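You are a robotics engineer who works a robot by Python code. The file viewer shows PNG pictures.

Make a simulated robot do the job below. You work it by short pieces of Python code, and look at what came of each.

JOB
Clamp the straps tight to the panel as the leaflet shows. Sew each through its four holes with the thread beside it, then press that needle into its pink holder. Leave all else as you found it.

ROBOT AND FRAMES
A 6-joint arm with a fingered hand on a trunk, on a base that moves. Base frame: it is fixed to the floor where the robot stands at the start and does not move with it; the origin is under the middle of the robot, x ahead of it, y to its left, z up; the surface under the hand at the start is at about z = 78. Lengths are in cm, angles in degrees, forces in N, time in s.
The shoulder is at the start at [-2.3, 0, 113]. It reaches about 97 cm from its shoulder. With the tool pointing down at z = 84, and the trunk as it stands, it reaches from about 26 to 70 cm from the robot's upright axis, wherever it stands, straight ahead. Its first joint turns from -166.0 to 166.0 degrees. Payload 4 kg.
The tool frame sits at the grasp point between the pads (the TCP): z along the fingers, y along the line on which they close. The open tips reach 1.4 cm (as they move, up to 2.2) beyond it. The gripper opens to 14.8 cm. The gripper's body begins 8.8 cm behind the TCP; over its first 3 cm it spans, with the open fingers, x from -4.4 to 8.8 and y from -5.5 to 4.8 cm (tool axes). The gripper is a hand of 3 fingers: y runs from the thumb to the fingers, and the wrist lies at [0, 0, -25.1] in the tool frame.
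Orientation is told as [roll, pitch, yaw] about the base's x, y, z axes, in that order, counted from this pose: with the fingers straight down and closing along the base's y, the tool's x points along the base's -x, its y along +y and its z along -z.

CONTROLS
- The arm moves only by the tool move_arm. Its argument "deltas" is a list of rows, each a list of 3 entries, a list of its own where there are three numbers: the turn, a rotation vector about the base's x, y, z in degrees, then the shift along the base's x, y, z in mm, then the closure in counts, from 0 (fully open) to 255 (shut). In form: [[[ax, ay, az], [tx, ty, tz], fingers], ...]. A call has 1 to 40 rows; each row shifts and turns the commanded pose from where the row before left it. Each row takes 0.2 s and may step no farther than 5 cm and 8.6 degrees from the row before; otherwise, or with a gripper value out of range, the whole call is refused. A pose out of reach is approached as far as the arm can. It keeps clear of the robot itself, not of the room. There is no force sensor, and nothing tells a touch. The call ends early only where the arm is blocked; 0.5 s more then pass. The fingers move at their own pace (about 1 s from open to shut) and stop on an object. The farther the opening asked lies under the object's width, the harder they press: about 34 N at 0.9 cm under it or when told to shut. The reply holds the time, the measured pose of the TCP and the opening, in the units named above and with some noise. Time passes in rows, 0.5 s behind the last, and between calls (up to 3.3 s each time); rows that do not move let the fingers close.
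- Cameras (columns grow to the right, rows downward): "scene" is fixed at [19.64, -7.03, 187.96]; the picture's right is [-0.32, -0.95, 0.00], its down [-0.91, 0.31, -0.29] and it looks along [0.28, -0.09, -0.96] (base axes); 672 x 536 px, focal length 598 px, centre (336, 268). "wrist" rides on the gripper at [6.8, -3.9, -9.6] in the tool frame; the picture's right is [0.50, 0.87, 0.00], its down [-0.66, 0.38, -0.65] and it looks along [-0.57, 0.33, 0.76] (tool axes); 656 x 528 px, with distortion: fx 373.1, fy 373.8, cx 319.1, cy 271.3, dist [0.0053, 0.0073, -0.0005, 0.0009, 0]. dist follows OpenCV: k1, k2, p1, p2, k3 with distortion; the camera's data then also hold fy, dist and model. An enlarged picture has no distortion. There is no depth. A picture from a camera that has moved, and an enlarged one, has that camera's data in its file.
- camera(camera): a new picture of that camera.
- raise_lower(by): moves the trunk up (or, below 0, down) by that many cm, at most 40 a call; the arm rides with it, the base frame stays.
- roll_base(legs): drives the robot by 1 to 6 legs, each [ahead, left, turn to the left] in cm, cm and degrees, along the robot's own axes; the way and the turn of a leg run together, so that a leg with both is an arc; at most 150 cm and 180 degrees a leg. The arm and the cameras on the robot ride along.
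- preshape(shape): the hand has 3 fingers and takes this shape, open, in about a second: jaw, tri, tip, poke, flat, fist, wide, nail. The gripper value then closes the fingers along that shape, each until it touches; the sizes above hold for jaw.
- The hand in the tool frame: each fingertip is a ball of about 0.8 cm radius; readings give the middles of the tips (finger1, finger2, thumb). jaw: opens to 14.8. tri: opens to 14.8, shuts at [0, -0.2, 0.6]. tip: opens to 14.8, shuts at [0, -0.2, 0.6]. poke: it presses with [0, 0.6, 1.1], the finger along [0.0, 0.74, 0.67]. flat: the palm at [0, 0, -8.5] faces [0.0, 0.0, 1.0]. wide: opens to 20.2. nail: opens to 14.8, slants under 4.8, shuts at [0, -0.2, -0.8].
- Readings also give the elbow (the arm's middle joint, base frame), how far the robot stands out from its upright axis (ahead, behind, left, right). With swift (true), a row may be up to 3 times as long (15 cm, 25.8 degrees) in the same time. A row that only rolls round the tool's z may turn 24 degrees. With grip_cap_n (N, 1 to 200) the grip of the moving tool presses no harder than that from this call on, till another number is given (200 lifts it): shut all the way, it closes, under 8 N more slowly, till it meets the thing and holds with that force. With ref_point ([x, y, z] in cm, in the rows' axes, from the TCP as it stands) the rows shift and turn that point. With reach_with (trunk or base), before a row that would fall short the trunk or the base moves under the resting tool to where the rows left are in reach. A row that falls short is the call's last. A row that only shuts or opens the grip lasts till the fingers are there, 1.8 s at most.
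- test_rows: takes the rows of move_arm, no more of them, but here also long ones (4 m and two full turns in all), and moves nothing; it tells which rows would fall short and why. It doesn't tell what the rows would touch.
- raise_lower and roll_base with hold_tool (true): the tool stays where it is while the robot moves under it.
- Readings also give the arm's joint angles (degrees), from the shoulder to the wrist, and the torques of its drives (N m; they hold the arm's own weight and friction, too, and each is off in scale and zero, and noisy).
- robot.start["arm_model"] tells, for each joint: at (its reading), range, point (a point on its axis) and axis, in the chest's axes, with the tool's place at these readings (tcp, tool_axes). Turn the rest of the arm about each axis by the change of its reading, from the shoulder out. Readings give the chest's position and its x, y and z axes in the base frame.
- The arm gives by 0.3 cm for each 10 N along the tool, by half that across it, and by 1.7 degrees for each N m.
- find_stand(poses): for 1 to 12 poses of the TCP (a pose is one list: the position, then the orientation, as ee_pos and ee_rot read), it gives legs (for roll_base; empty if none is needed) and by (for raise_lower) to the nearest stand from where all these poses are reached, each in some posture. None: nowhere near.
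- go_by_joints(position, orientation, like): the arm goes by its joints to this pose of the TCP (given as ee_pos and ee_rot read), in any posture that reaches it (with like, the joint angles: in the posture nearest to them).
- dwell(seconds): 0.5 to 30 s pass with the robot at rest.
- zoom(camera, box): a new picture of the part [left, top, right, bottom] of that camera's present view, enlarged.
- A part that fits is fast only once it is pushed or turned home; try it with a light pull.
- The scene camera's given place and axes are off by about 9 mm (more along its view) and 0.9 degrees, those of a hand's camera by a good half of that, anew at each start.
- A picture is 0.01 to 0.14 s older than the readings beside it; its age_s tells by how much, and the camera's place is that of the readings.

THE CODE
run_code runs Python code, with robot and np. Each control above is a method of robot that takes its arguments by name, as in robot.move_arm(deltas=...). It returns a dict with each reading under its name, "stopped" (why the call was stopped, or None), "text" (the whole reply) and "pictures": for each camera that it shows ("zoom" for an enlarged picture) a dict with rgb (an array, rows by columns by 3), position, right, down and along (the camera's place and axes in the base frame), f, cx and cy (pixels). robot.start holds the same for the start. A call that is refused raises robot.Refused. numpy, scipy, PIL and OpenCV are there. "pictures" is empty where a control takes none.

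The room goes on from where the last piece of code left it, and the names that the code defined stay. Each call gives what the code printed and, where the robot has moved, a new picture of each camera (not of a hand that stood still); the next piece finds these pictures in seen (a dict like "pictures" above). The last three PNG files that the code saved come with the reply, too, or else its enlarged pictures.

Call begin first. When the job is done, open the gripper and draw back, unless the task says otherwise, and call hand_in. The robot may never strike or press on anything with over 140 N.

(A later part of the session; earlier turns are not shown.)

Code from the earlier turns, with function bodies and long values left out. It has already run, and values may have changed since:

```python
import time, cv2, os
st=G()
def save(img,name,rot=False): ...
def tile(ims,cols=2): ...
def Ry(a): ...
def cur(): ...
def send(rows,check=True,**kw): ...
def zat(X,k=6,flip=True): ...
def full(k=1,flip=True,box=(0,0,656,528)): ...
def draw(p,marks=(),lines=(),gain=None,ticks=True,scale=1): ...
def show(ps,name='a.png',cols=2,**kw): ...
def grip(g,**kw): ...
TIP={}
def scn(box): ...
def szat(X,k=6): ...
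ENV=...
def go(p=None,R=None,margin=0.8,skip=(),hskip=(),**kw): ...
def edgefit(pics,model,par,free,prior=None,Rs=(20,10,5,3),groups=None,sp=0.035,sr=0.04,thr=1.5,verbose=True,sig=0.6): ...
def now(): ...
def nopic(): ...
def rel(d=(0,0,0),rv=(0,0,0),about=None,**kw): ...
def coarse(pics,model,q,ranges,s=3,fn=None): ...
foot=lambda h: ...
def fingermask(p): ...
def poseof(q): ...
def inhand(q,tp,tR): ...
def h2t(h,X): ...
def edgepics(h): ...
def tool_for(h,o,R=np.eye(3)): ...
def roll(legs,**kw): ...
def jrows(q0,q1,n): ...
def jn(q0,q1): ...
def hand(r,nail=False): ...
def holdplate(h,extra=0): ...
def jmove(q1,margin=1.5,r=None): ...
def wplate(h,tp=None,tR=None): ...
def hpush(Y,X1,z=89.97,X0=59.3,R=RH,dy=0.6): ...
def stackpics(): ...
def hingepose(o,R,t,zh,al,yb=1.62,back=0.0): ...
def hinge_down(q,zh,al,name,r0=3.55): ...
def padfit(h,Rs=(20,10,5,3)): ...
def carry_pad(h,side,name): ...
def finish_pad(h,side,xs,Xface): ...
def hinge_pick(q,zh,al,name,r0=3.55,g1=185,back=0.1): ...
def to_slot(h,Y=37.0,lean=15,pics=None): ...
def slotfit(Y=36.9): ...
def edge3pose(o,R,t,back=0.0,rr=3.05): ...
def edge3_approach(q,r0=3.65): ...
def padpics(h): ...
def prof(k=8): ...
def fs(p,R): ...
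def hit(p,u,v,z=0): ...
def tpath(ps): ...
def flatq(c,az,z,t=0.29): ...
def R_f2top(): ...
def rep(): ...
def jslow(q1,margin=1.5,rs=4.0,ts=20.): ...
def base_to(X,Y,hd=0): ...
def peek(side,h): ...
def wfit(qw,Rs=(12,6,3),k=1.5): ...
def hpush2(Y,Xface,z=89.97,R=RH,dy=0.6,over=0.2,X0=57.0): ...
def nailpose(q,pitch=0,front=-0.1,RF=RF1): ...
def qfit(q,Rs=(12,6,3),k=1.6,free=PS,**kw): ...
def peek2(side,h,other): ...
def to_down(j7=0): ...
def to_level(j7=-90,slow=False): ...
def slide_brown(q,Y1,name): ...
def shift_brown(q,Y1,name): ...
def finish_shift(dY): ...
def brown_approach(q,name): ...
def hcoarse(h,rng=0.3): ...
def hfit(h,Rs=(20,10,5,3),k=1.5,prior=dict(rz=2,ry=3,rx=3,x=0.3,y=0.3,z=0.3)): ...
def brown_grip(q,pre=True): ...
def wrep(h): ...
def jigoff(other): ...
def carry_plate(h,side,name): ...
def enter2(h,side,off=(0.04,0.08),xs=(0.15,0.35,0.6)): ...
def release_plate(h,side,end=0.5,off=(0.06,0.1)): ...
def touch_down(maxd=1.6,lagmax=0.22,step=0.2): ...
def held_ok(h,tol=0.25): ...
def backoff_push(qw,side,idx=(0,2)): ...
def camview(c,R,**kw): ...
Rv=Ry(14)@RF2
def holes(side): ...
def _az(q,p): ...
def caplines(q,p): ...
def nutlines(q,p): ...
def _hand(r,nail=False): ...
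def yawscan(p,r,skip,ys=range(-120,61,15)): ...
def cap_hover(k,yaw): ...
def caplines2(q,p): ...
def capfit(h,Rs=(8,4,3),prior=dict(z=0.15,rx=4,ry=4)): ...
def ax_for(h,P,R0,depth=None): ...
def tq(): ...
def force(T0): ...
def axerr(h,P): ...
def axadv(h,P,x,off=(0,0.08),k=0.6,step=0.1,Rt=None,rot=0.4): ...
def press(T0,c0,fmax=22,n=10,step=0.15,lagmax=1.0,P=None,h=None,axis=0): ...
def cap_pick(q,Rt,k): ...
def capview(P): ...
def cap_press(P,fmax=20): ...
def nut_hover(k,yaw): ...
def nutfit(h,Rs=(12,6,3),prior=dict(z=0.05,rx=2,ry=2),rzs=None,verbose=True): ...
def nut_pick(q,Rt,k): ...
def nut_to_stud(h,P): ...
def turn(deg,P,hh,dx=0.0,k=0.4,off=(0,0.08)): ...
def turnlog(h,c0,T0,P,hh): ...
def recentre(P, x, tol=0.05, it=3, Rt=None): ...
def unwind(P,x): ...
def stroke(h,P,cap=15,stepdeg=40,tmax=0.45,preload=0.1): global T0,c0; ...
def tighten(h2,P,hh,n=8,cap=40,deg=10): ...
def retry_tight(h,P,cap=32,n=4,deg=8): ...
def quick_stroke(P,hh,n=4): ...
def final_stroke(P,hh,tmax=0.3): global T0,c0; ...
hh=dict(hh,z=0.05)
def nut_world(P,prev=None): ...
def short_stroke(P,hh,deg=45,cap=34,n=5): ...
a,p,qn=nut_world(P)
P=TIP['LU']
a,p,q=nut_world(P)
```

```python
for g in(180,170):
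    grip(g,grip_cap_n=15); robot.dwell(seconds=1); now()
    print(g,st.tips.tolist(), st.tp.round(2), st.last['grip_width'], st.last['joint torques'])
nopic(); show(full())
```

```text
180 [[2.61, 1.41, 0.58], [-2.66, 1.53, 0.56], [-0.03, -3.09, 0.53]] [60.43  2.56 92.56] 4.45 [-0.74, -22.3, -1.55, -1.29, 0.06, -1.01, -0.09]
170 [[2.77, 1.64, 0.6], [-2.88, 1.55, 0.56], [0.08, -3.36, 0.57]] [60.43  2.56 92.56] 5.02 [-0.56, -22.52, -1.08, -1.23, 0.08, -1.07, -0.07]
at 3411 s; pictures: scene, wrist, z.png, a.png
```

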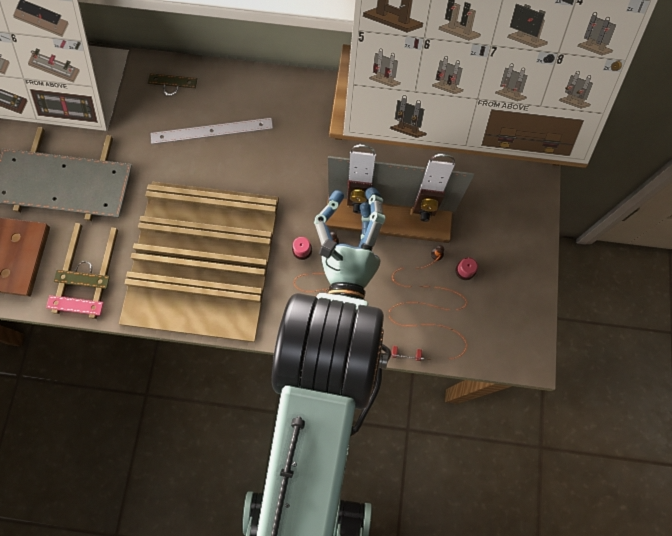

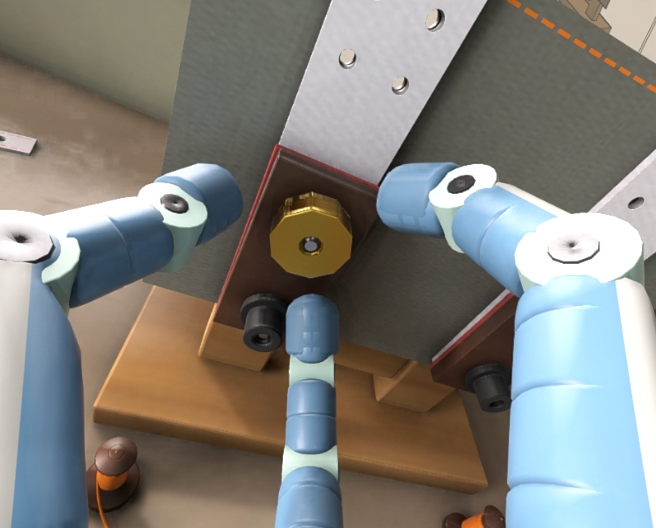

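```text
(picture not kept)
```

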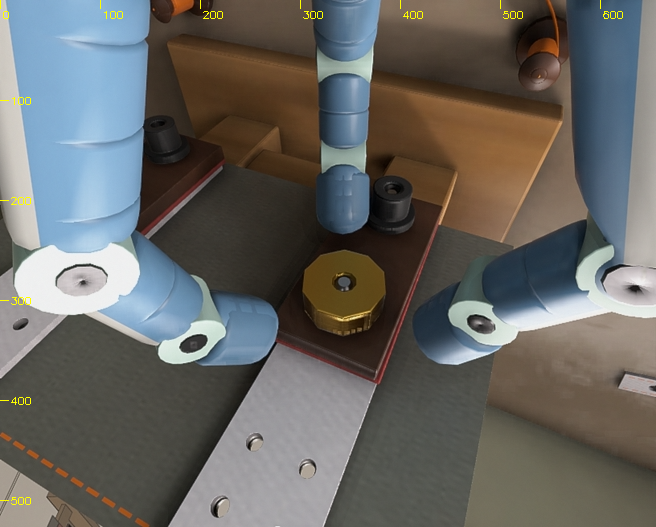

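```python
def short_stroke2(P,deg=35,cap=34,n=5):
    grip(196,grip_cap_n=15); robot.dwell(seconds=0.5); now(); recentre(P,60.78)
    grip(236,grip_cap_n=cap); robot.dwell(seconds=0.7); now(); out=[]; print('grip',st.tips.tolist())
    for i in range(n):
        rel([0,0,0],[deg/n,0,0],about=st.tp+st.tR@[0,0.03,0.8],astep=5); now(); out.append(st.last['joint torques'][6])
        if st.tips[:,2].min()<0.2 or out[-1]>0.45: break
    print('end',st.tips.tolist())
    grip(178,grip_cap_n=15); robot.dwell(seconds=0.9); now(); print('turned',round((i+1)*deg/n),'tq',out,'j7',st.last['joint angles'][6],st.tips.tolist())
recentre(P,60.6)
a0,p0_,q=nut_world(P); print(a0)
short_stroke2(P,deg=35)
recentre(P,60.6)
a1,p1_,q=nut_world(P); print(a1)
nopic(); show([p0_,p1_])
```

```text
centred [ 0.11  0.03 -0.03] [ 0.  -0.1  0. ]
13.504630398263123
centred [ 0.01 -0.04 -0.05] [ 0.   0.  -0.1]
grip [[1.39, 1.02, 0.53], [-1.5, 1.01, 0.51], [0.01, -1.7, 0.46]]
end [[0.89, 1.01, 0.34], [-0.98, -1.42, -0.45], [-0.02, -1.25, 0.36]]
turned 21 tq [-0.04, 0.2, -0.02] j7 117.9 [[2.66, 1.51, 0.57], [-2.57, 1.88, 0.6], [0.02, -2.97, 0.54]]
centred [-0.04  0.04 -0.04] [ 0.  0. -0.]
13.583537747533116
at 3438 s; pictures: scene, wrist, z.png, a.png
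```

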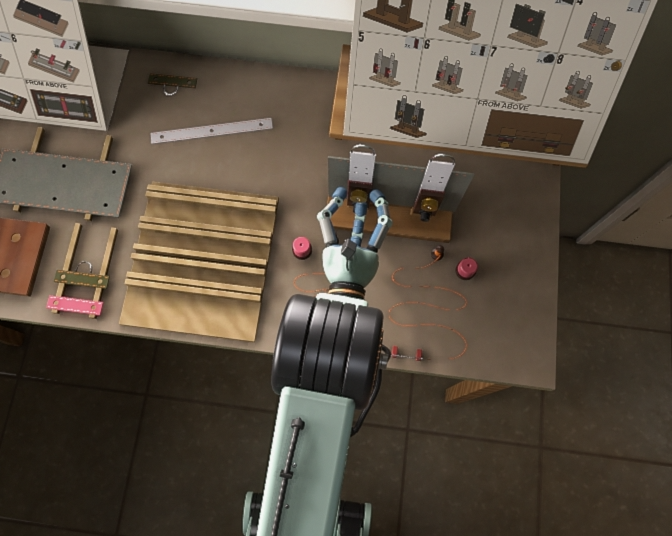

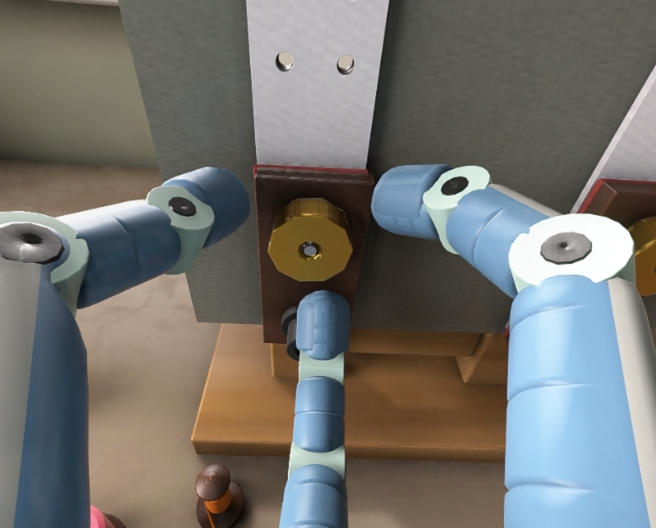

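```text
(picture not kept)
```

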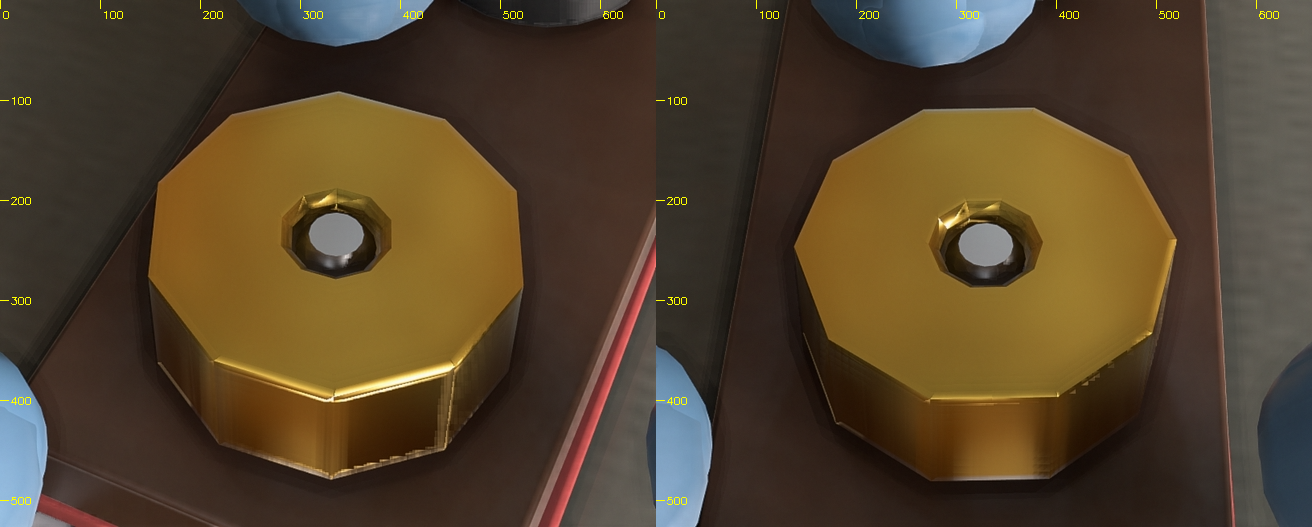

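```python
grip(196,grip_cap_n=15); robot.dwell(seconds=0.5); now(); recentre(P,60.93,it=4)
print(st.tp.round(2),st.tips.tolist())
grip(232,grip_cap_n=32); robot.dwell(seconds=0.7); now(); print('grip',st.tips.tolist(),st.last['joint torques'][6])
for i in range(7):
    rel([0,0,0],[3.5,0,0],about=st.tp+st.tR@[0,0.03,0.8],astep=5); now(); T=st.last['joint torques'][6]; print(i,T,st.tips.tolist(),st.last['joint angles'][6])
    if st.tips[:,2].min()<0.25 or T>0.42: break
grip(178,grip_cap_n=15); robot.dwell(seconds=0.9); now()
recentre(P,60.6)
a2,p2_,q=nut_world(P); print(a2)
nopic(); show([p1_,p2_])
```

```text
centred [ 0.08  0.06 -0.05] [ 0.  -0.2  0.1]
[60.91  2.7  92.56] [[2.21, 1.38, 0.6], [-2.12, 1.2, 0.6], [0.01, -2.48, 0.59]]
grip [[1.5, 0.83, 0.57], [-1.29, 0.31, 0.28], [-0.03, -1.2, 0.28]] 0.06
0 0.05 [[1.66, 0.88, 0.57], [-0.88, -0.61, -0.09], [0.04, -1.09, 0.19]] 121.0
centred [ 0.    0.03 -0.02] [ 0.  -0.2  0.1]
14.426098707595463
at 3460 s; pictures: scene, wrist, z.png, a.png
```

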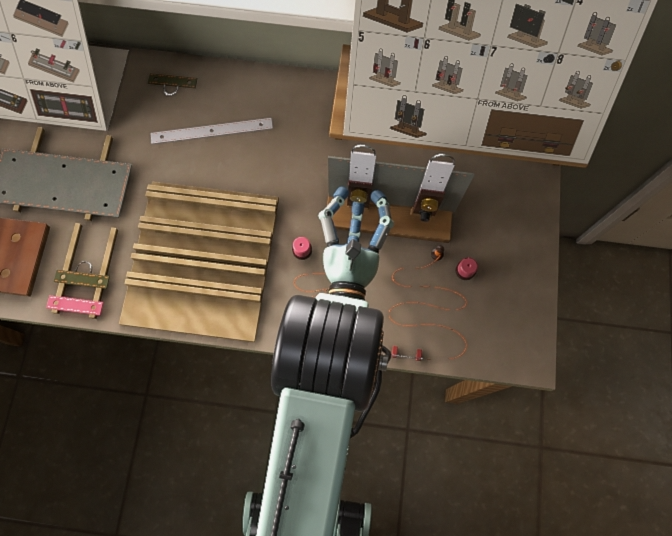

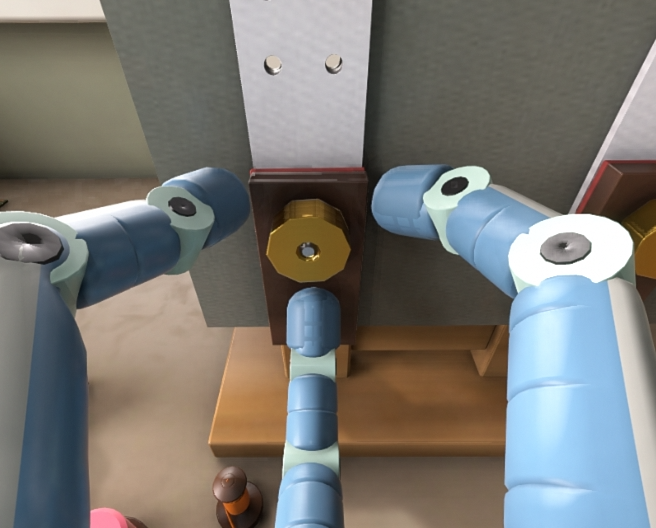

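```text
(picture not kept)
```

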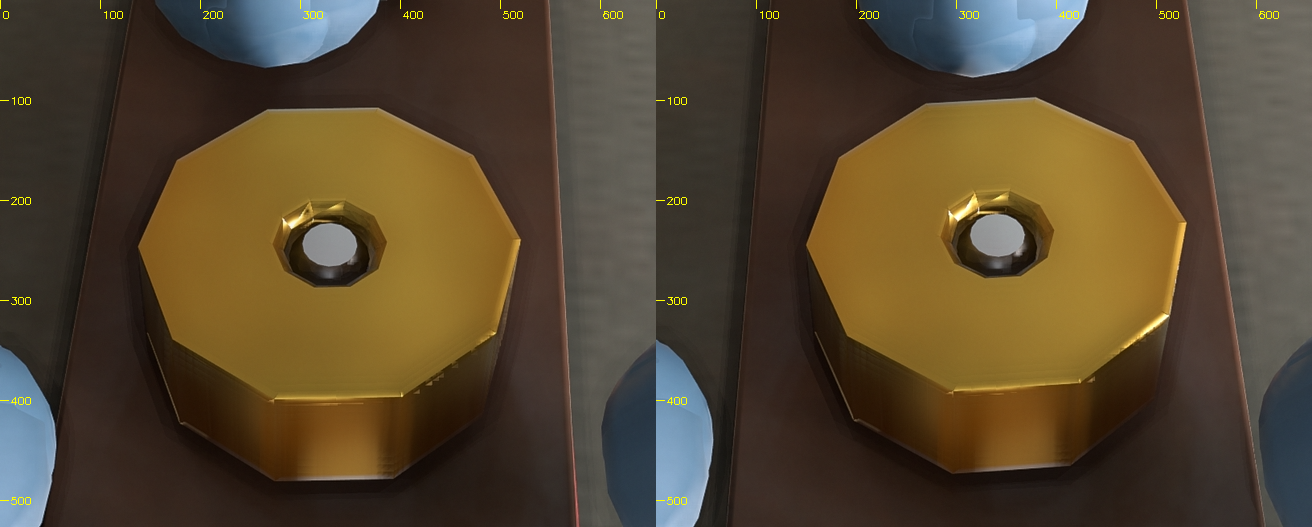

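```python
def unwind2(P,x,j=-160):
    grip(178,grip_cap_n=15); robot.dwell(seconds=0.5); now(); rel([-1.3,0,0],step=0.4); now()
    grip(200); now()
    a=st.last['joint angles'][6]; n=int(np.ceil(abs(a-j)/20)); rows=[[list(map(float,st.R[:,2]*(j-a)/n)),[0,0,0],int(st.g)]]*n
    send(rows); now(); recentre(P,st.tp[0]); grip(192); now(); recentre(P,x,it=5)
unwind2(P,60.8,j=-130)
print(st.tp.round(2),st.tips.tolist(),st.last['joint angles'])
a3,p3_,q=nut_world(P); print(a3)
grip(228,grip_cap_n=24); robot.dwell(seconds=0.7); now(); print('grip',st.tips.tolist(),st.last['joint torques'][6])
nopic(); show([p3_,zat(P+[0.4,0,0],3)])
```

```text
centred [-0.01 -0.02  0.12] [ 0.  -0.1  0.2]
centred [0.11 0.06 0.03] [ 0.  -0.2  0.2]
[60.83  2.61 92.59] [[2.34, 1.32, 0.56], [-2.33, 1.29, 0.51], [0.08, -2.62, 0.66]] [5.4, 55.2, 0.0, 114.1, -3.1, -86.5, -129.8]
14.477988305249074
grip [[1.62, 0.96, 0.43], [-1.68, 1.08, 0.45], [0.0, -1.66, 0.47]] -0.19
at 3490 s; pictures: scene, wrist, z.png, a.png
```

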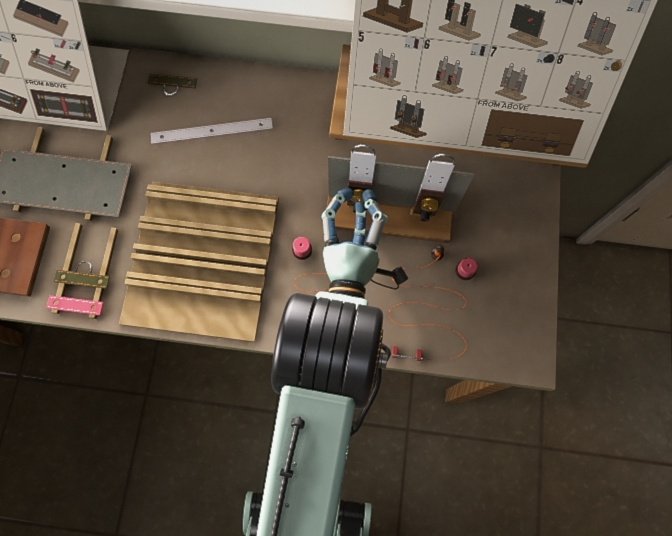

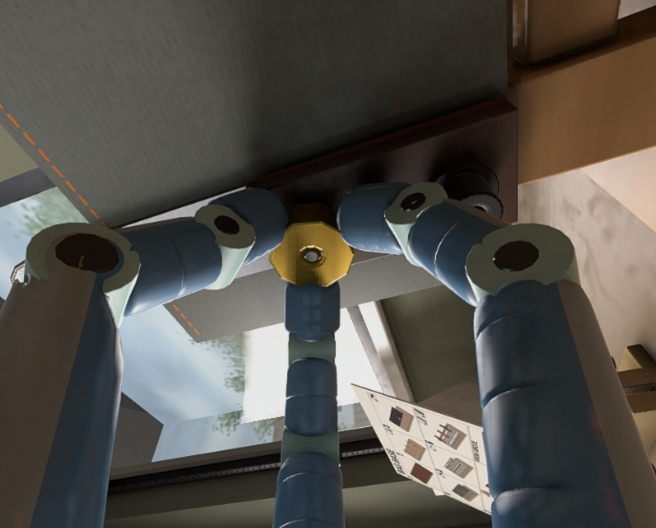

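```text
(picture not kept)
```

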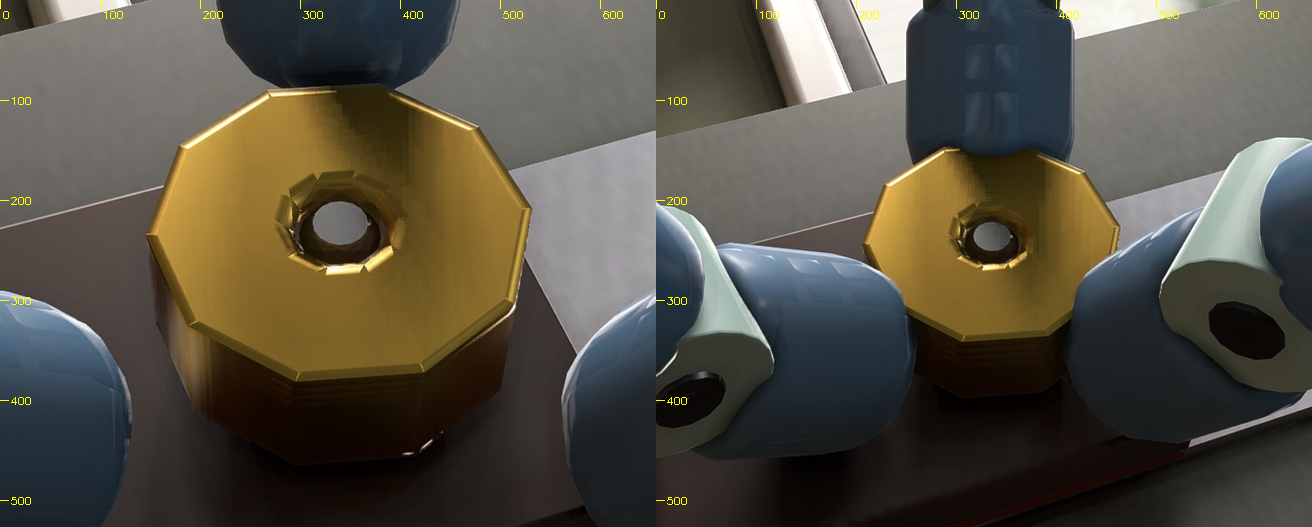

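```python
for i in range(10):
    rel([0,0,0],[4,0,0],about=st.tp+st.tR@[0,0.03,0.8],astep=5); now(); T=st.last['joint torques'][6]; print(i,T,st.tips.tolist(),st.last['joint angles'][6])
    if st.tips[:,2].min()<0.2 or T>0.42: break
pz=zat(P+[0.4,0,0],3)
grip(178,grip_cap_n=15); robot.dwell(seconds=0.9); now()
recentre(P,60.6)
a4,p4_,q=nut_world(P); print(a4)
nopic(); show([pz,p4_])
```

```text
0 -0.08 [[1.61, 0.83, 0.48], [-1.6, 1.02, 0.53], [0.0, -1.66, 0.47]] -126.3
1 0.02 [[1.55, 1.12, 0.52], [-1.45, 0.96, 0.35], [0.0, -1.66, 0.47]] -122.3
2 0.06 [[1.53, 0.87, 0.57], [-1.34, 1.18, 0.39], [0.0, -1.66, 0.47]] -118.3
3 -0.08 [[1.46, 1.19, 0.48], [-0.99, -1.11, -0.46], [-0.05, -1.39, 0.31]] -114.0
centred [0.03 0.18 0.01] [ 0.  -0.1 -0. ]
15.982086525165432
at 3507 s; pictures: scene, wrist, z.png, a.png
```

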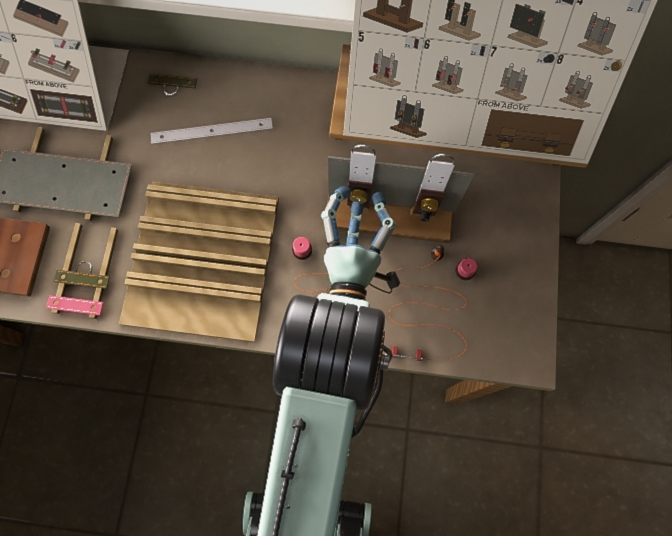

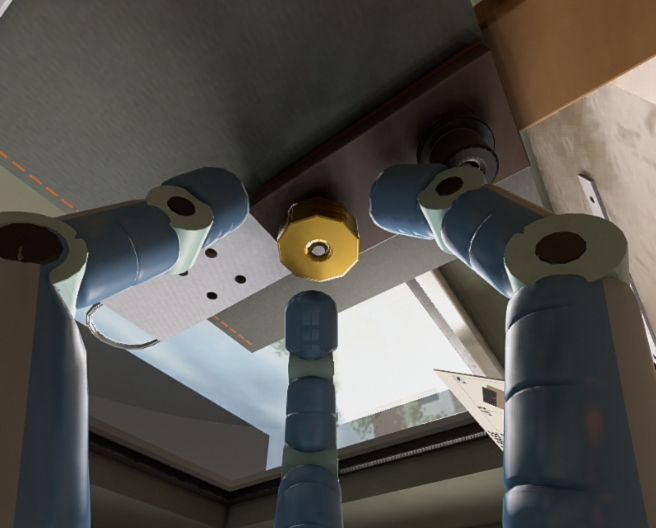

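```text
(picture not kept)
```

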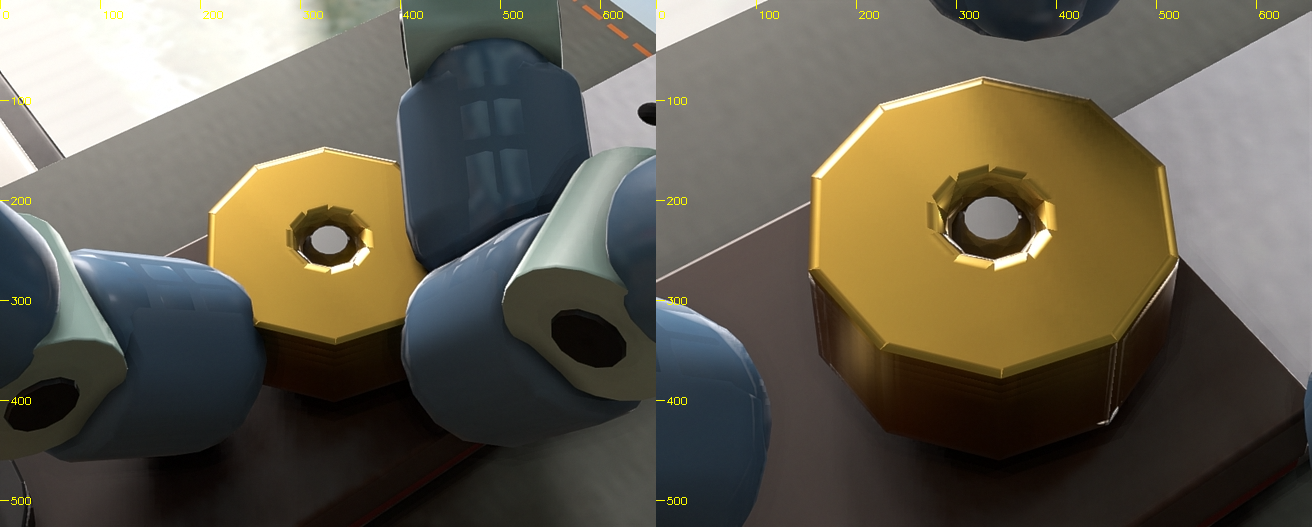

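```python
def test_stroke(P,cap=30,g=234,x=60.85,off=(0,0),step=3,n=10):
    grip(194,grip_cap_n=15); robot.dwell(seconds=0.5); now(); recentre(P+[0,off[0],off[1]],x,it=4); T00=st.last['joint torques'][6]
    grip(g,grip_cap_n=cap); robot.dwell(seconds=0.5); now(); print('T00',T00,'grip',st.tips.tolist(),st.last['joint torques'][6])
    for i in range(n):
        rel([0,0,0],[step,0,0],about=st.tp+st.tR@[0,0.03,0.8],astep=5); now(); T=st.last['joint torques'][6]; print(i,T,st.tips.tolist(),st.last['joint angles'][6])
        if st.tips[:,2].min()<0.25 or T-T00>0.48: break
    grip(178,grip_cap_n=15); robot.dwell(seconds=0.9); now(); recentre(P,60.6)
    a,p,q=nut_world(P); print('angle',a); return p
pa=test_stroke(P); 
rel([0,0,0],[9,0,0],about=st.tp+st.tR@[0,0.03,0.8]); now()
pb=test_stroke(P)
nopic(); show([pa,pb])
```

```text
centred [ 0.1  -0.1   0.01] [ 0.  -0.3  0.3]
T00 -0.11 grip [[1.59, 1.08, 0.38], [-1.53, 0.77, 0.4], [0.0, -1.8, 0.4]] -0.1
0 -0.03 [[1.64, 0.95, 0.45], [-1.53, 0.75, 0.43], [0.0, -1.8, 0.4]] -111.2
1 -0.08 [[1.67, 0.89, 0.46], [-1.39, 0.85, 0.34], [0.0, -1.8, 0.4]] -108.3
2 0.07 [[1.67, 0.89, 0.46], [-1.45, 0.94, 0.39], [0.02, -1.81, 0.38]] -105.2
3 0.06 [[1.81, 0.82, 0.4], [-1.45, 0.94, 0.39], [0.02, -1.81, 0.38]] -102.8
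4 0.2 [[1.51, 0.81, 0.38], [-1.22, 0.7, 0.33], [0.03, -1.52, 0.33]] -99.5
5 -0.08 [[1.3, 0.75, 0.28], [-1.46, 0.91, 0.46], [0.03, -1.52, 0.33]] -96.2
6 0.08 [[1.3, 0.75, 0.28], [-1.51, 0.89, 0.39], [0.03, -1.52, 0.33]] -93.1
7 -0.04 [[1.32, 0.73, 0.38], [-1.51, 0.89, 0.39], [0.01, -1.36, 0.31]] -90.3
8 0.0 [[1.34, 0.68, 0.33], [-1.51, 0.89, 0.39], [0.01, -1.48, 0.26]] -87.8
9 0.22 [[1.4, 0.73, 0.28], [-1.51, 0.89, 0.39], [0.01, -1.48, 0.26]] -84.8
centred [-0.08 -0.01  0.07] [ 0.   0.2 -0. ]
angle 14.41450758484331
centred [-0.09 -0.02 -0.01] [-0.   0.2  0.3]
T00 -0.11 grip [[1.48, 0.92, 0.54], [-1.48, 1.02, 0.49], [0.02, -1.73, 0.44]] -0.12
0 -0.08 [[1.61, 0.82, 0.5], [-1.48, 1.02, 0.49], [0.01, -1.85, 0.36]] -72.2
1 0.03 [[1.67, 0.89, 0.5], [-1.73, -0.11, 0.31], [-0.03, -1.73, 0.45]] -69.3
2 -0.12 [[1.85, 0.75, 0.49], [-1.65, 0.24, 0.45], [-0.03, -1.58, 0.42]] -66.2
3 -0.09 [[1.84, 0.7, 0.49], [-1.59, 0.46, 0.43], [-0.03, -1.57, 0.4]] -62.8
4 -0.22 [[1.99, 0.59, 0.49], [-1.28, 0.86, 0.44], [-0.03, -1.57, 0.4]] -59.4
5 -0.04 [[1.93, 0.59, 0.54], [-1.29, 0.88, 0.51], [-0.03, -1.57, 0.4]] -57.1
6 0.1 [[1.92, 0.69, 0.45], [-1.49, 0.98, 0.49], [-0.03, -1.57, 0.4]] -54.4
7 -0.03 [[1.46, 0.85, 0.31], [-1.79, 0.98, 0.46], [-0.02, -1.72, 0.44]] -51.4
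8 -0.06 [[1.46, 0.85, 0.31], [-1.6, 0.95, 0.43], [0.01, -1.62, 0.41]] -48.2
9 0.05 [[1.52, 0.76, 0.25], [-1.57, 1.04, 0.54], [0.01, -1.62, 0.41]] -45.5
centred [-0.06  0.07 -0.02] [ 0.  -0.   0.1]
angle 15.003215339650293
at 3575 s; pictures: scene, wrist, z.png, a.png
```

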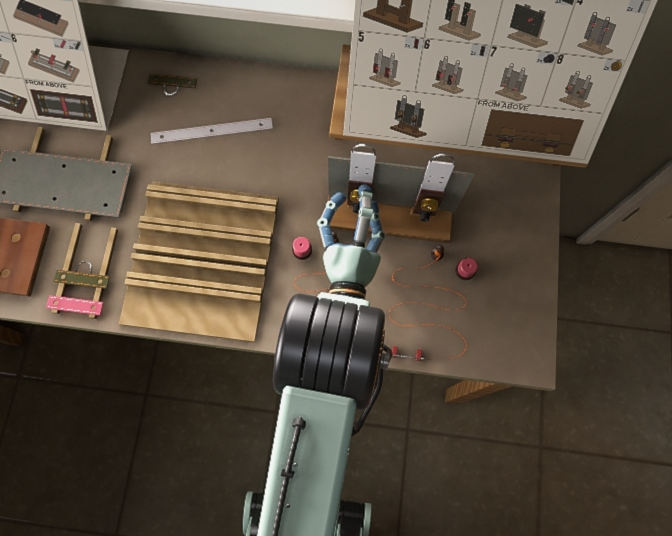

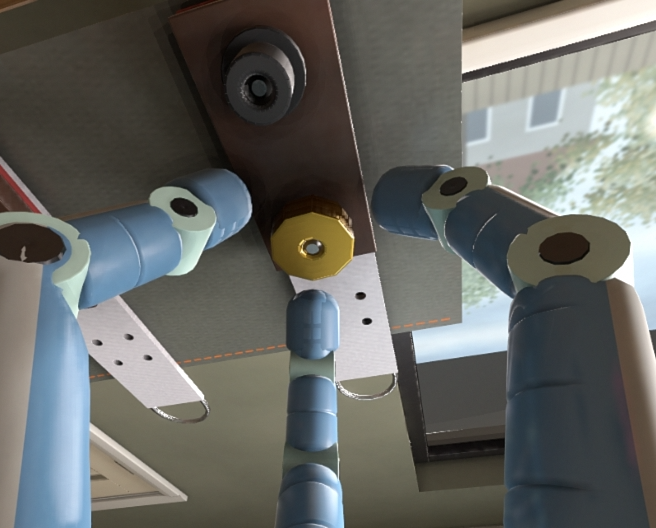

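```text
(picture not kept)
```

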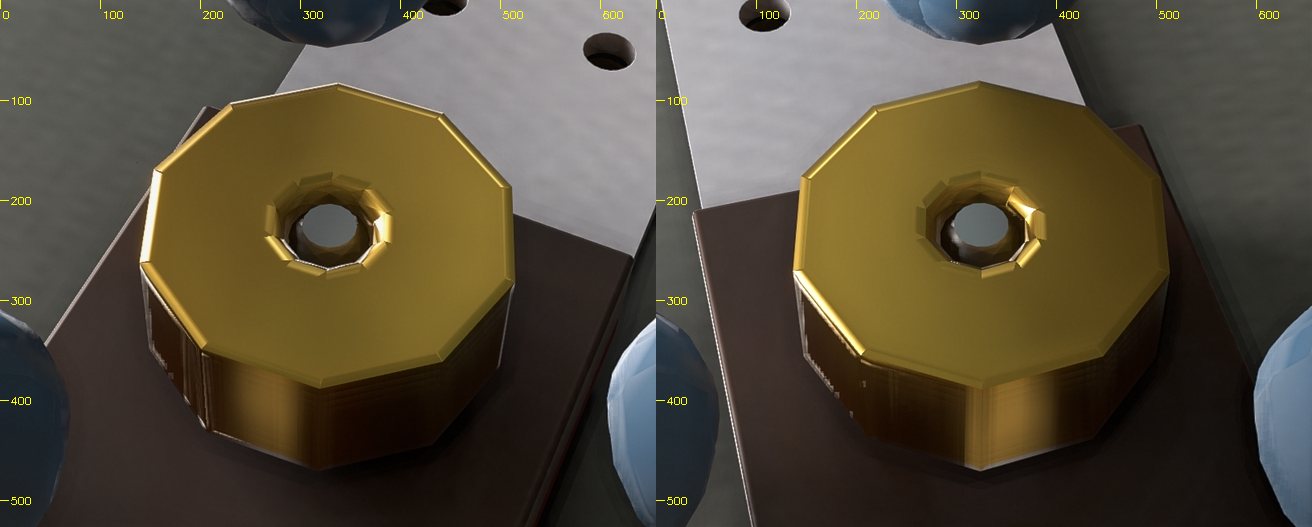

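```python
rel([-5,0,0]); now(); ENV['nutL']=([60.9,1.25,91.1],[62.5,4.05,93.9])
print({k:(np.round(v[0],1).tolist(),np.round(v[1],1).tolist()) for k,v in ENV.items()})
nopic(); show([scn([340,0,672,170]),scn([380,85,460,150]),scn([475,95,595,165]),scn([260,230,500,380])])
```

```text
{'table': ([35.5, -36.0, 0.0], [97.0, 120.0, 78.0]), 'jigbase': ([60.3, -15.4, 78.0], [71.5, 8.7, 79.7]), 'postL': ([64.3, 0.6, 79.0], [67.4, 4.6, 95.1]), 'postR': ([64.3, -11.4, 79.0], [67.4, -7.3, 95.1]), 'riser': ([72.5, -40.0, 78.0], [97.0, 10.0, 92.3]), 'rack': ([37, 18, 78], [65.5, 43.1, 78.8]), 'rails': ([44.2, 18.1, 78.0], [64.6, 43.1, 80.6]), 'holdL': ([53.9, 10.5, 78.0], [57.0, 13.6, 81.4]), 'holdR': ([53.7, -20.6, 78.0], [57.3, -17.0, 81.3]), 'spoolL': ([57.0, 5.5, 78.0], [59.0, 7.5, 81.2]), 'spoolR': ([57.0, -14.2, 78.0], [59.0, -12.2, 81.2]), 'leaf2': ([72, 43, 78], [95, 100, 115]), 'studLU': ([61.0, 2.3, 92.2], [64.3, 2.9, 92.9]), 'studRU': ([61.0, -9.6, 92.2], [64.3, -9.0, 92.8]), 'studLL': ([61.0, 2.3, 87.3], [64.3, 2.9, 87.9]), 'studRL': ([61.0, -9.6, 87.3], [64.3, -9.0, 87.9]), 'GR': ([63.8, -11.6, 85.9], [64.4, -7.0, 100.6]), 'GL': ([63.8, 0.4, 85.9], [64.4, 5.0, 100.6]), 'PJ': ([63.8, -14.9, 85.4], [64.2, 8.2, 101.0]), 'SR': ([63.4, -11.3, 85.9], [63.8, -7.4, 106.6]), 'SL': ([63.4, 0.7, 85.9], [63.8, 4.6, 106.6]), 'RR': ([63.2, -11.4, 85.6], [63.6, -7.3, 94.3]), 'RL': ([63.2, 0.6, 85.6], [63.6, 4.7, 94.3]), 'BR': ([62.4, -11.4, 85.6], [63.2, -7.3, 94.3]), 'BL': ([62.4, 0.6, 85.6], [63.2, 4.7, 94.3]), 'capR': ([60.8, -10.4, 86.4], [62.5, -8.2, 88.6]), 'capL': ([60.8, 1.6, 86.4], [62.5, 3.8, 88.6]), 'nutR': ([60.9, -10.8, 91.1], [62.5, -8.0, 93.9]), 'nutL': ([60.9, 1.2, 91.1], [62.5, 4.0, 93.9])}
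at 3580 s; pictures: scene, wrist, z.png, a.png
```

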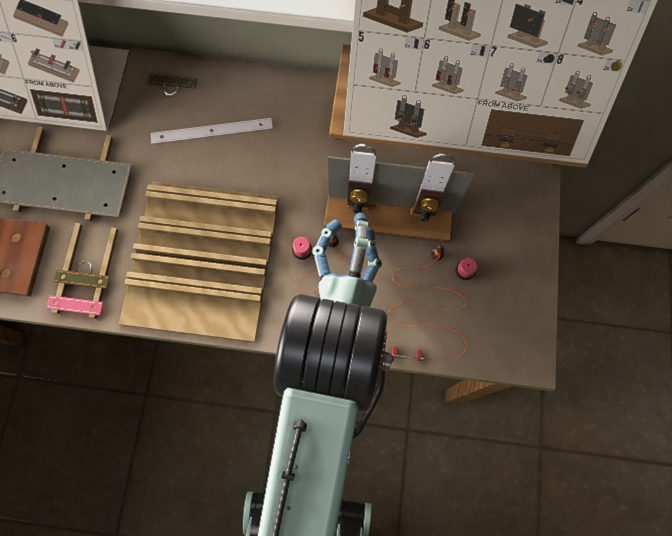

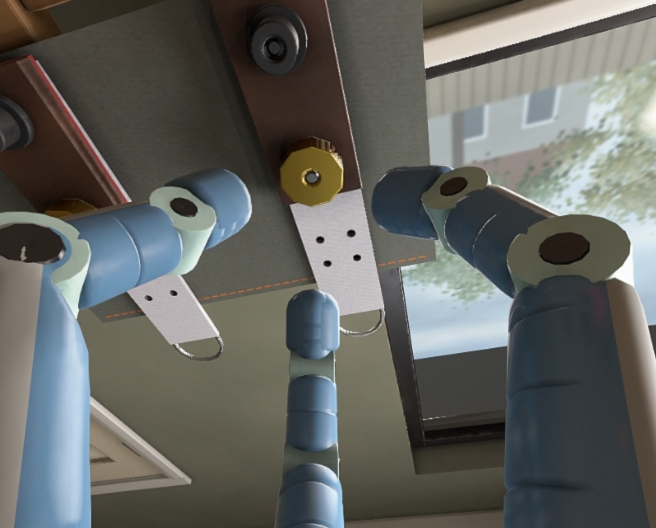

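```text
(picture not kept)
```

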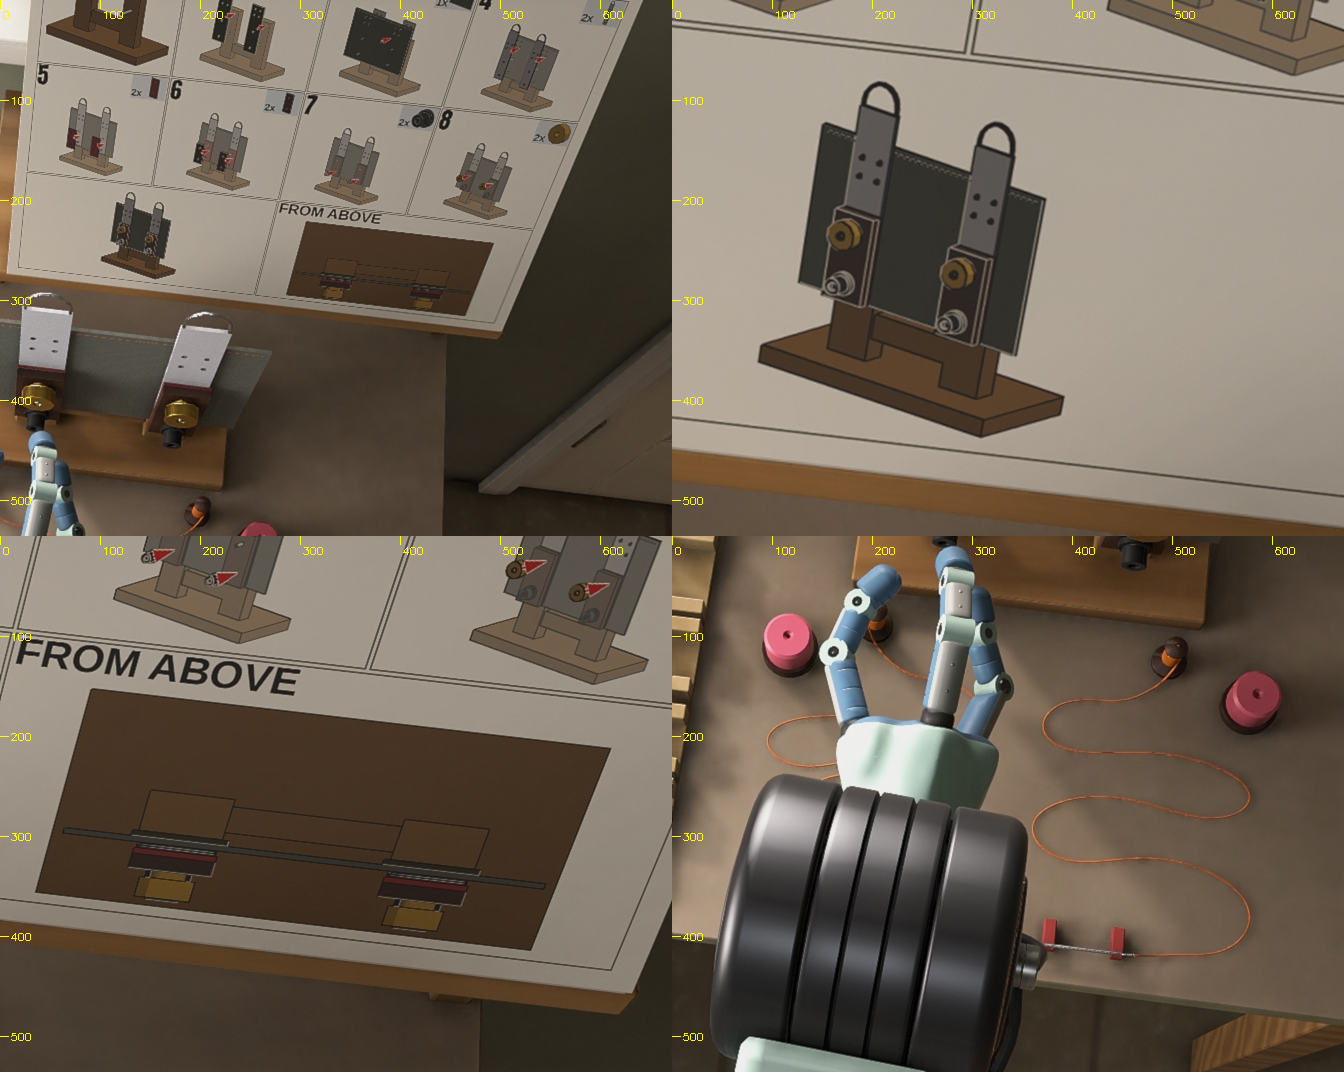

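```python
H,N=hand(1.1,False); print(len(H)); 
for h,n in zip(H,N): print(n,h.round(2).tolist(),end='; ')
```

```text
113
f10 [2.86, 1.65, -8.83, 0.88]; f10 [3.03, 1.75, -7.85, 0.88]; f10 [3.19, 1.84, -6.87, 0.88]; f10 [3.36, 1.94, -5.89, 0.88]; f10 [3.53, 2.04, -4.9, 0.88]; f11 [3.7, 2.13, -3.92, 0.88]; f11 [3.33, 1.92, -3.41, 0.88]; f11 [2.96, 1.71, -2.89, 0.88]; f11 [2.59, 1.49, -2.38, 0.88]; f11 [2.22, 1.28, -1.86, 0.88]; f12 [1.85, 1.07, -1.35, 0.88]; f12 [1.67, 0.96, -0.96, 0.88]; f12 [1.49, 0.86, -0.58, 0.88]; f12 [1.31, 0.76, -0.19, 0.88]; f12 [1.13, 0.65, 0.19, 0.88]; f1tip [0.95, 0.55, 0.58, 0.8]; f20 [-2.86, 1.65, -8.83, 0.88]; f20 [-3.03, 1.75, -7.85, 0.88]; f20 [-3.19, 1.84, -6.87, 0.88]; f20 [-3.36, 1.94, -5.89, 0.88]; f20 [-3.53, 2.04, -4.9, 0.88]; f21 [-3.7, 2.13, -3.92, 0.88]; f21 [-3.33, 1.92, -3.41, 0.88]; f21 [-2.96, 1.71, -2.89, 0.88]; f21 [-2.59, 1.49, -2.38, 0.88]; f21 [-2.22, 1.28, -1.86, 0.88]; f22 [-1.85, 1.07, -1.35, 0.88]; f22 [-1.67, 0.96, -0.96, 0.88]; f22 [-1.49, 0.86, -0.58, 0.88]; f22 [-1.31, 0.76, -0.19, 0.88]; f22 [-1.13, 0.65, 0.19, 0.88]; f2tip [-0.95, 0.55, 0.58, 0.8]; th0 [-0.0, -3.3, -8.83, 0.88]; th0 [-0.0, -3.49, -7.85, 0.88]; th0 [-0.0, -3.69, -6.87, 0.88]; th0 [-0.0, -3.88, -5.89, 0.88]; th0 [-0.0, -4.07, -4.9, 0.88]; th1 [-0.0, -4.27, -3.92, 0.88]; th1 [-0.0, -3.84, -3.41, 0.88]; th1 [-0.0, -3.42, -2.89, 0.88]; th1 [-0.0, -2.99, -2.38, 0.88]; th1 [-0.0, -2.56, -1.86, 0.88]; th2 [-0.0, -2.14, -1.35, 0.88]; th2 [-0.0, -1.93, -0.96, 0.88]; th2 [-0.0, -1.72, -0.58, 0.88]; th2 [-0.0, -1.51, -0.19, 0.88]; th2 [-0.0, -1.31, 0.19, 0.88]; thtip [-0.0, -1.1, 0.58, 0.8]; palm [3.8, 0.0, -9.5, 1.0]; palm [3.57, 1.3, -9.5, 1.0]; palm [2.91, 2.44, -9.5, 1.0]; palm [1.9, 3.29, -9.5, 1.0]; palm [0.66, 3.74, -9.5, 1.0]; palm [-0.66, 3.74, -9.5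, 1.0]; palm [-1.9, 3.29, -9.5, 1.0]; palm [-2.91, 2.44, -9.5, 1.0]; palm [-3.57, 1.3, -9.5, 1.0]; palm [-3.8, 0.0, -9.5, 1.0]; palm [-3.57, -1.3, -9.5, 1.0]; palm [-2.91, -2.44, -9.5, 1.0]; palm [-1.9, -3.29, -9.5, 1.0]; palm [-0.66, -3.74, -9.5, 1.0]; palm [0.66, -3.74, -9.5, 1.0]; palm [1.9, -3.29, -9.5, 1.0]; palm [2.91, -2.44, -9.5, 1.0]; palm [3.57, -1.3, -9.5, 1.0]; palm [3.8, 0.0, -11.0, 1.0]; palm [3.57, 1.3, -11.0, 1.0]; palm [2.91, 2.44, -11.0, 1.0]; palm [1.9, 3.29, -11.0, 1.0]; palm [0.66, 3.74, -11.0, 1.0]; palm [-0.66, 3.74, -11.0, 1.0]; palm [-1.9, 3.29, -11.0, 1.0]; palm [-2.91, 2.44, -11.0, 1.0]; palm [-3.57, 1.3, -11.0, 1.0]; palm [-3.8, 0.0, -11.0, 1.0]; palm [-3.57, -1.3, -11.0, 1.0]; palm [-2.91, -2.44, -11.0, 1.0]; palm [-1.9, -3.29, -11.0, 1.0]; palm [-0.66, -3.74, -11.0, 1.0]; palm [0.66, -3.74, -11.0, 1.0]; palm [1.9, -3.29, -11.0, 1.0]; palm [2.91, -2.44, -11.0, 1.0]; palm [3.57, -1.3, -11.0, 1.0]; palm [3.8, 0.0, -12.6, 1.0]; palm [3.57, 1.3, -12.6, 1.0]; palm [2.91, 2.44, -12.6, 1.0]; palm [1.9, 3.29, -12.6, 1.0]; palm [0.66, 3.74, -12.6, 1.0]; palm [-0.66, 3.74, -12.6, 1.0]; palm [-1.9, 3.29, -12.6, 1.0]; palm [-2.91, 2.44, -12.6, 1.0]; palm [-3.57, 1.3, -12.6, 1.0]; palm [-3.8, 0.0, -12.6, 1.0]; palm [-3.57, -1.3, -12.6, 1.0]; palm [-2.91, -2.44, -12.6, 1.0]; palm [-1.9, -3.29, -12.6, 1.0]; palm [-0.66, -3.74, -12.6, 1.0]; palm [0.66, -3.74, -12.6, 1.0]; palm [1.9, -3.29, -12.6, 1.0]; palm [2.91, -2.44, -12.6, 1.0]; palm [3.57, -1.3, -12.6, 1.0]; neck [0.0, 0.0, -15.0, 4.0]; neck [0.0, 0.0, -18.0, 4.0]; wrist [0.0, 0.0, -21.0, 6.0]; wrist [0.0, 0.0, -25.1, 6.0]; cam [7.3, -4.2, -11.0, 2.1]; f1tip [1.13, 0.65, 0.62, 0.93]; f1tip [1.58, 0.91, -0.45, 0.98]; f2tip [-1.13, 0.65, 0.62, 0.93]; f2tip [-1.58, 0.91, -0.45, 0.98]; thtip [-0.0, -1.3, 0.62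, 0.93]; thtip [-0.0, -1.82, -0.45, 0.98];
at 3580 s; pictures: none, as the robot has not moved
```

```python
grip(100); go([50,2.6,99],quiet=True); now(); print(st.last['joint angles'])
try: print(np.round(Rv,2))
except Exception as e: print(e)
print(st.tR.round(2))
```

```text
[7.7, 43.6, 0.0, 138.0, -6.0, -98.9, -45.9]
[[-0.21  0.12  0.97]
 [ 0.5   0.87  0.  ]
 [-0.84  0.49 -0.24]]
[[-0.01 -0.    1.  ]
 [ 0.7   0.72  0.01]
 [-0.72  0.7  -0.  ]]
at 3586 s; pictures: scene, wrist
```

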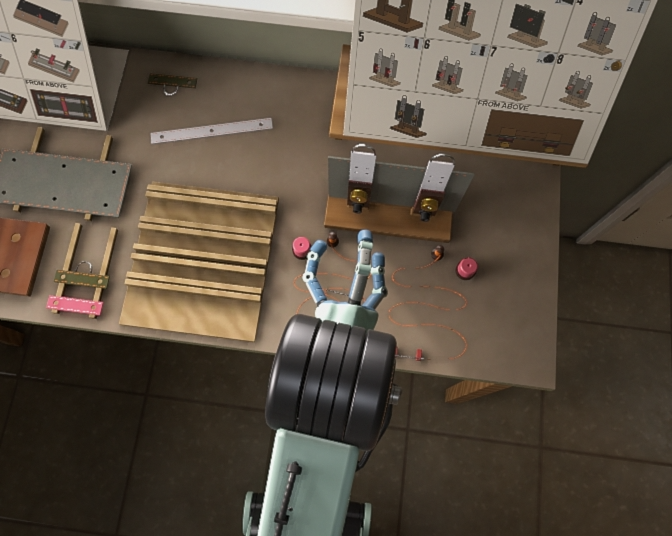

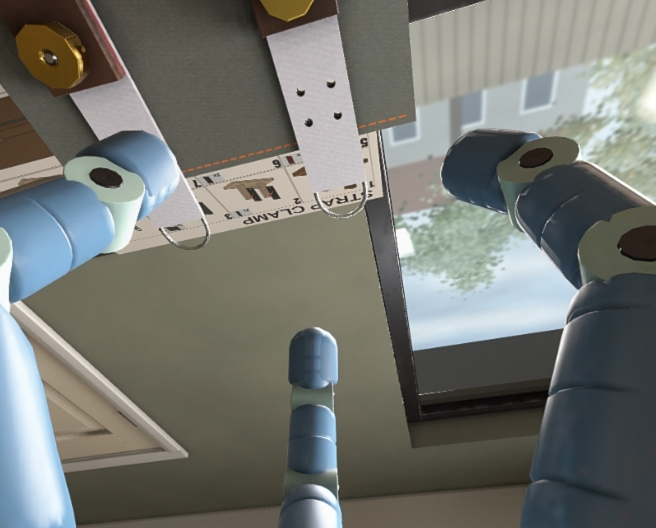

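```python
ps=[]
for side in 'LR':
    Y=TIP[side+'U'][1]; camview([48.5,Y,98.35],Rv); print(st.last['joint angles']); p=zat([63.55,Y,98.35],6); ps.append(p)
HV=dict(L=ps[0],R=ps[1])
nopic(); save(tile([draw(p,marks=holes(s)) for p,s in zip(ps,'LR')],2),'a.png')
```

```text
[6.5, 29.1, 0.0, 124.8, -5.4, -57.5, -57.0]
[22.6, 31.4, 0.0, 120.0, -24.6, -57.1, -48.3]
at 3599 s; pictures: scene, wrist, z.png, a.png
```

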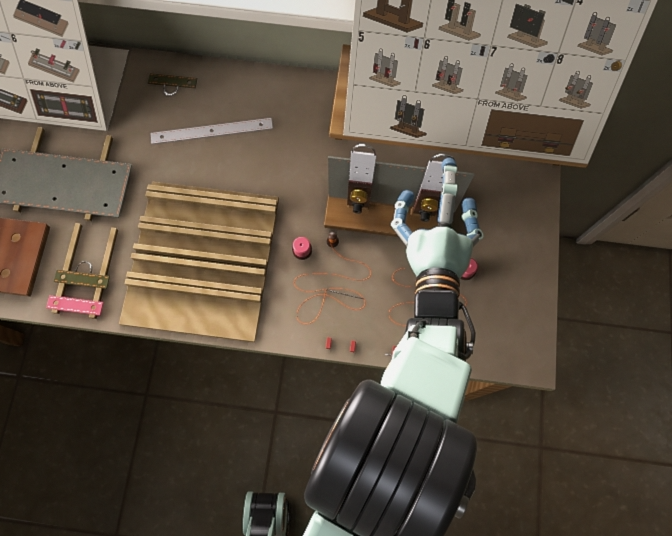

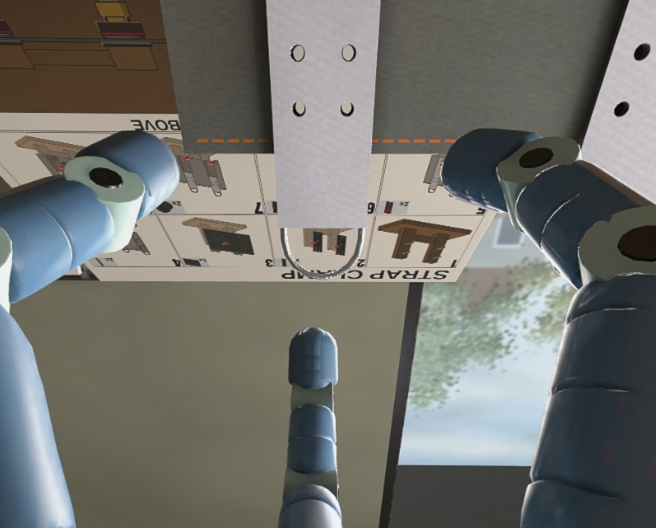

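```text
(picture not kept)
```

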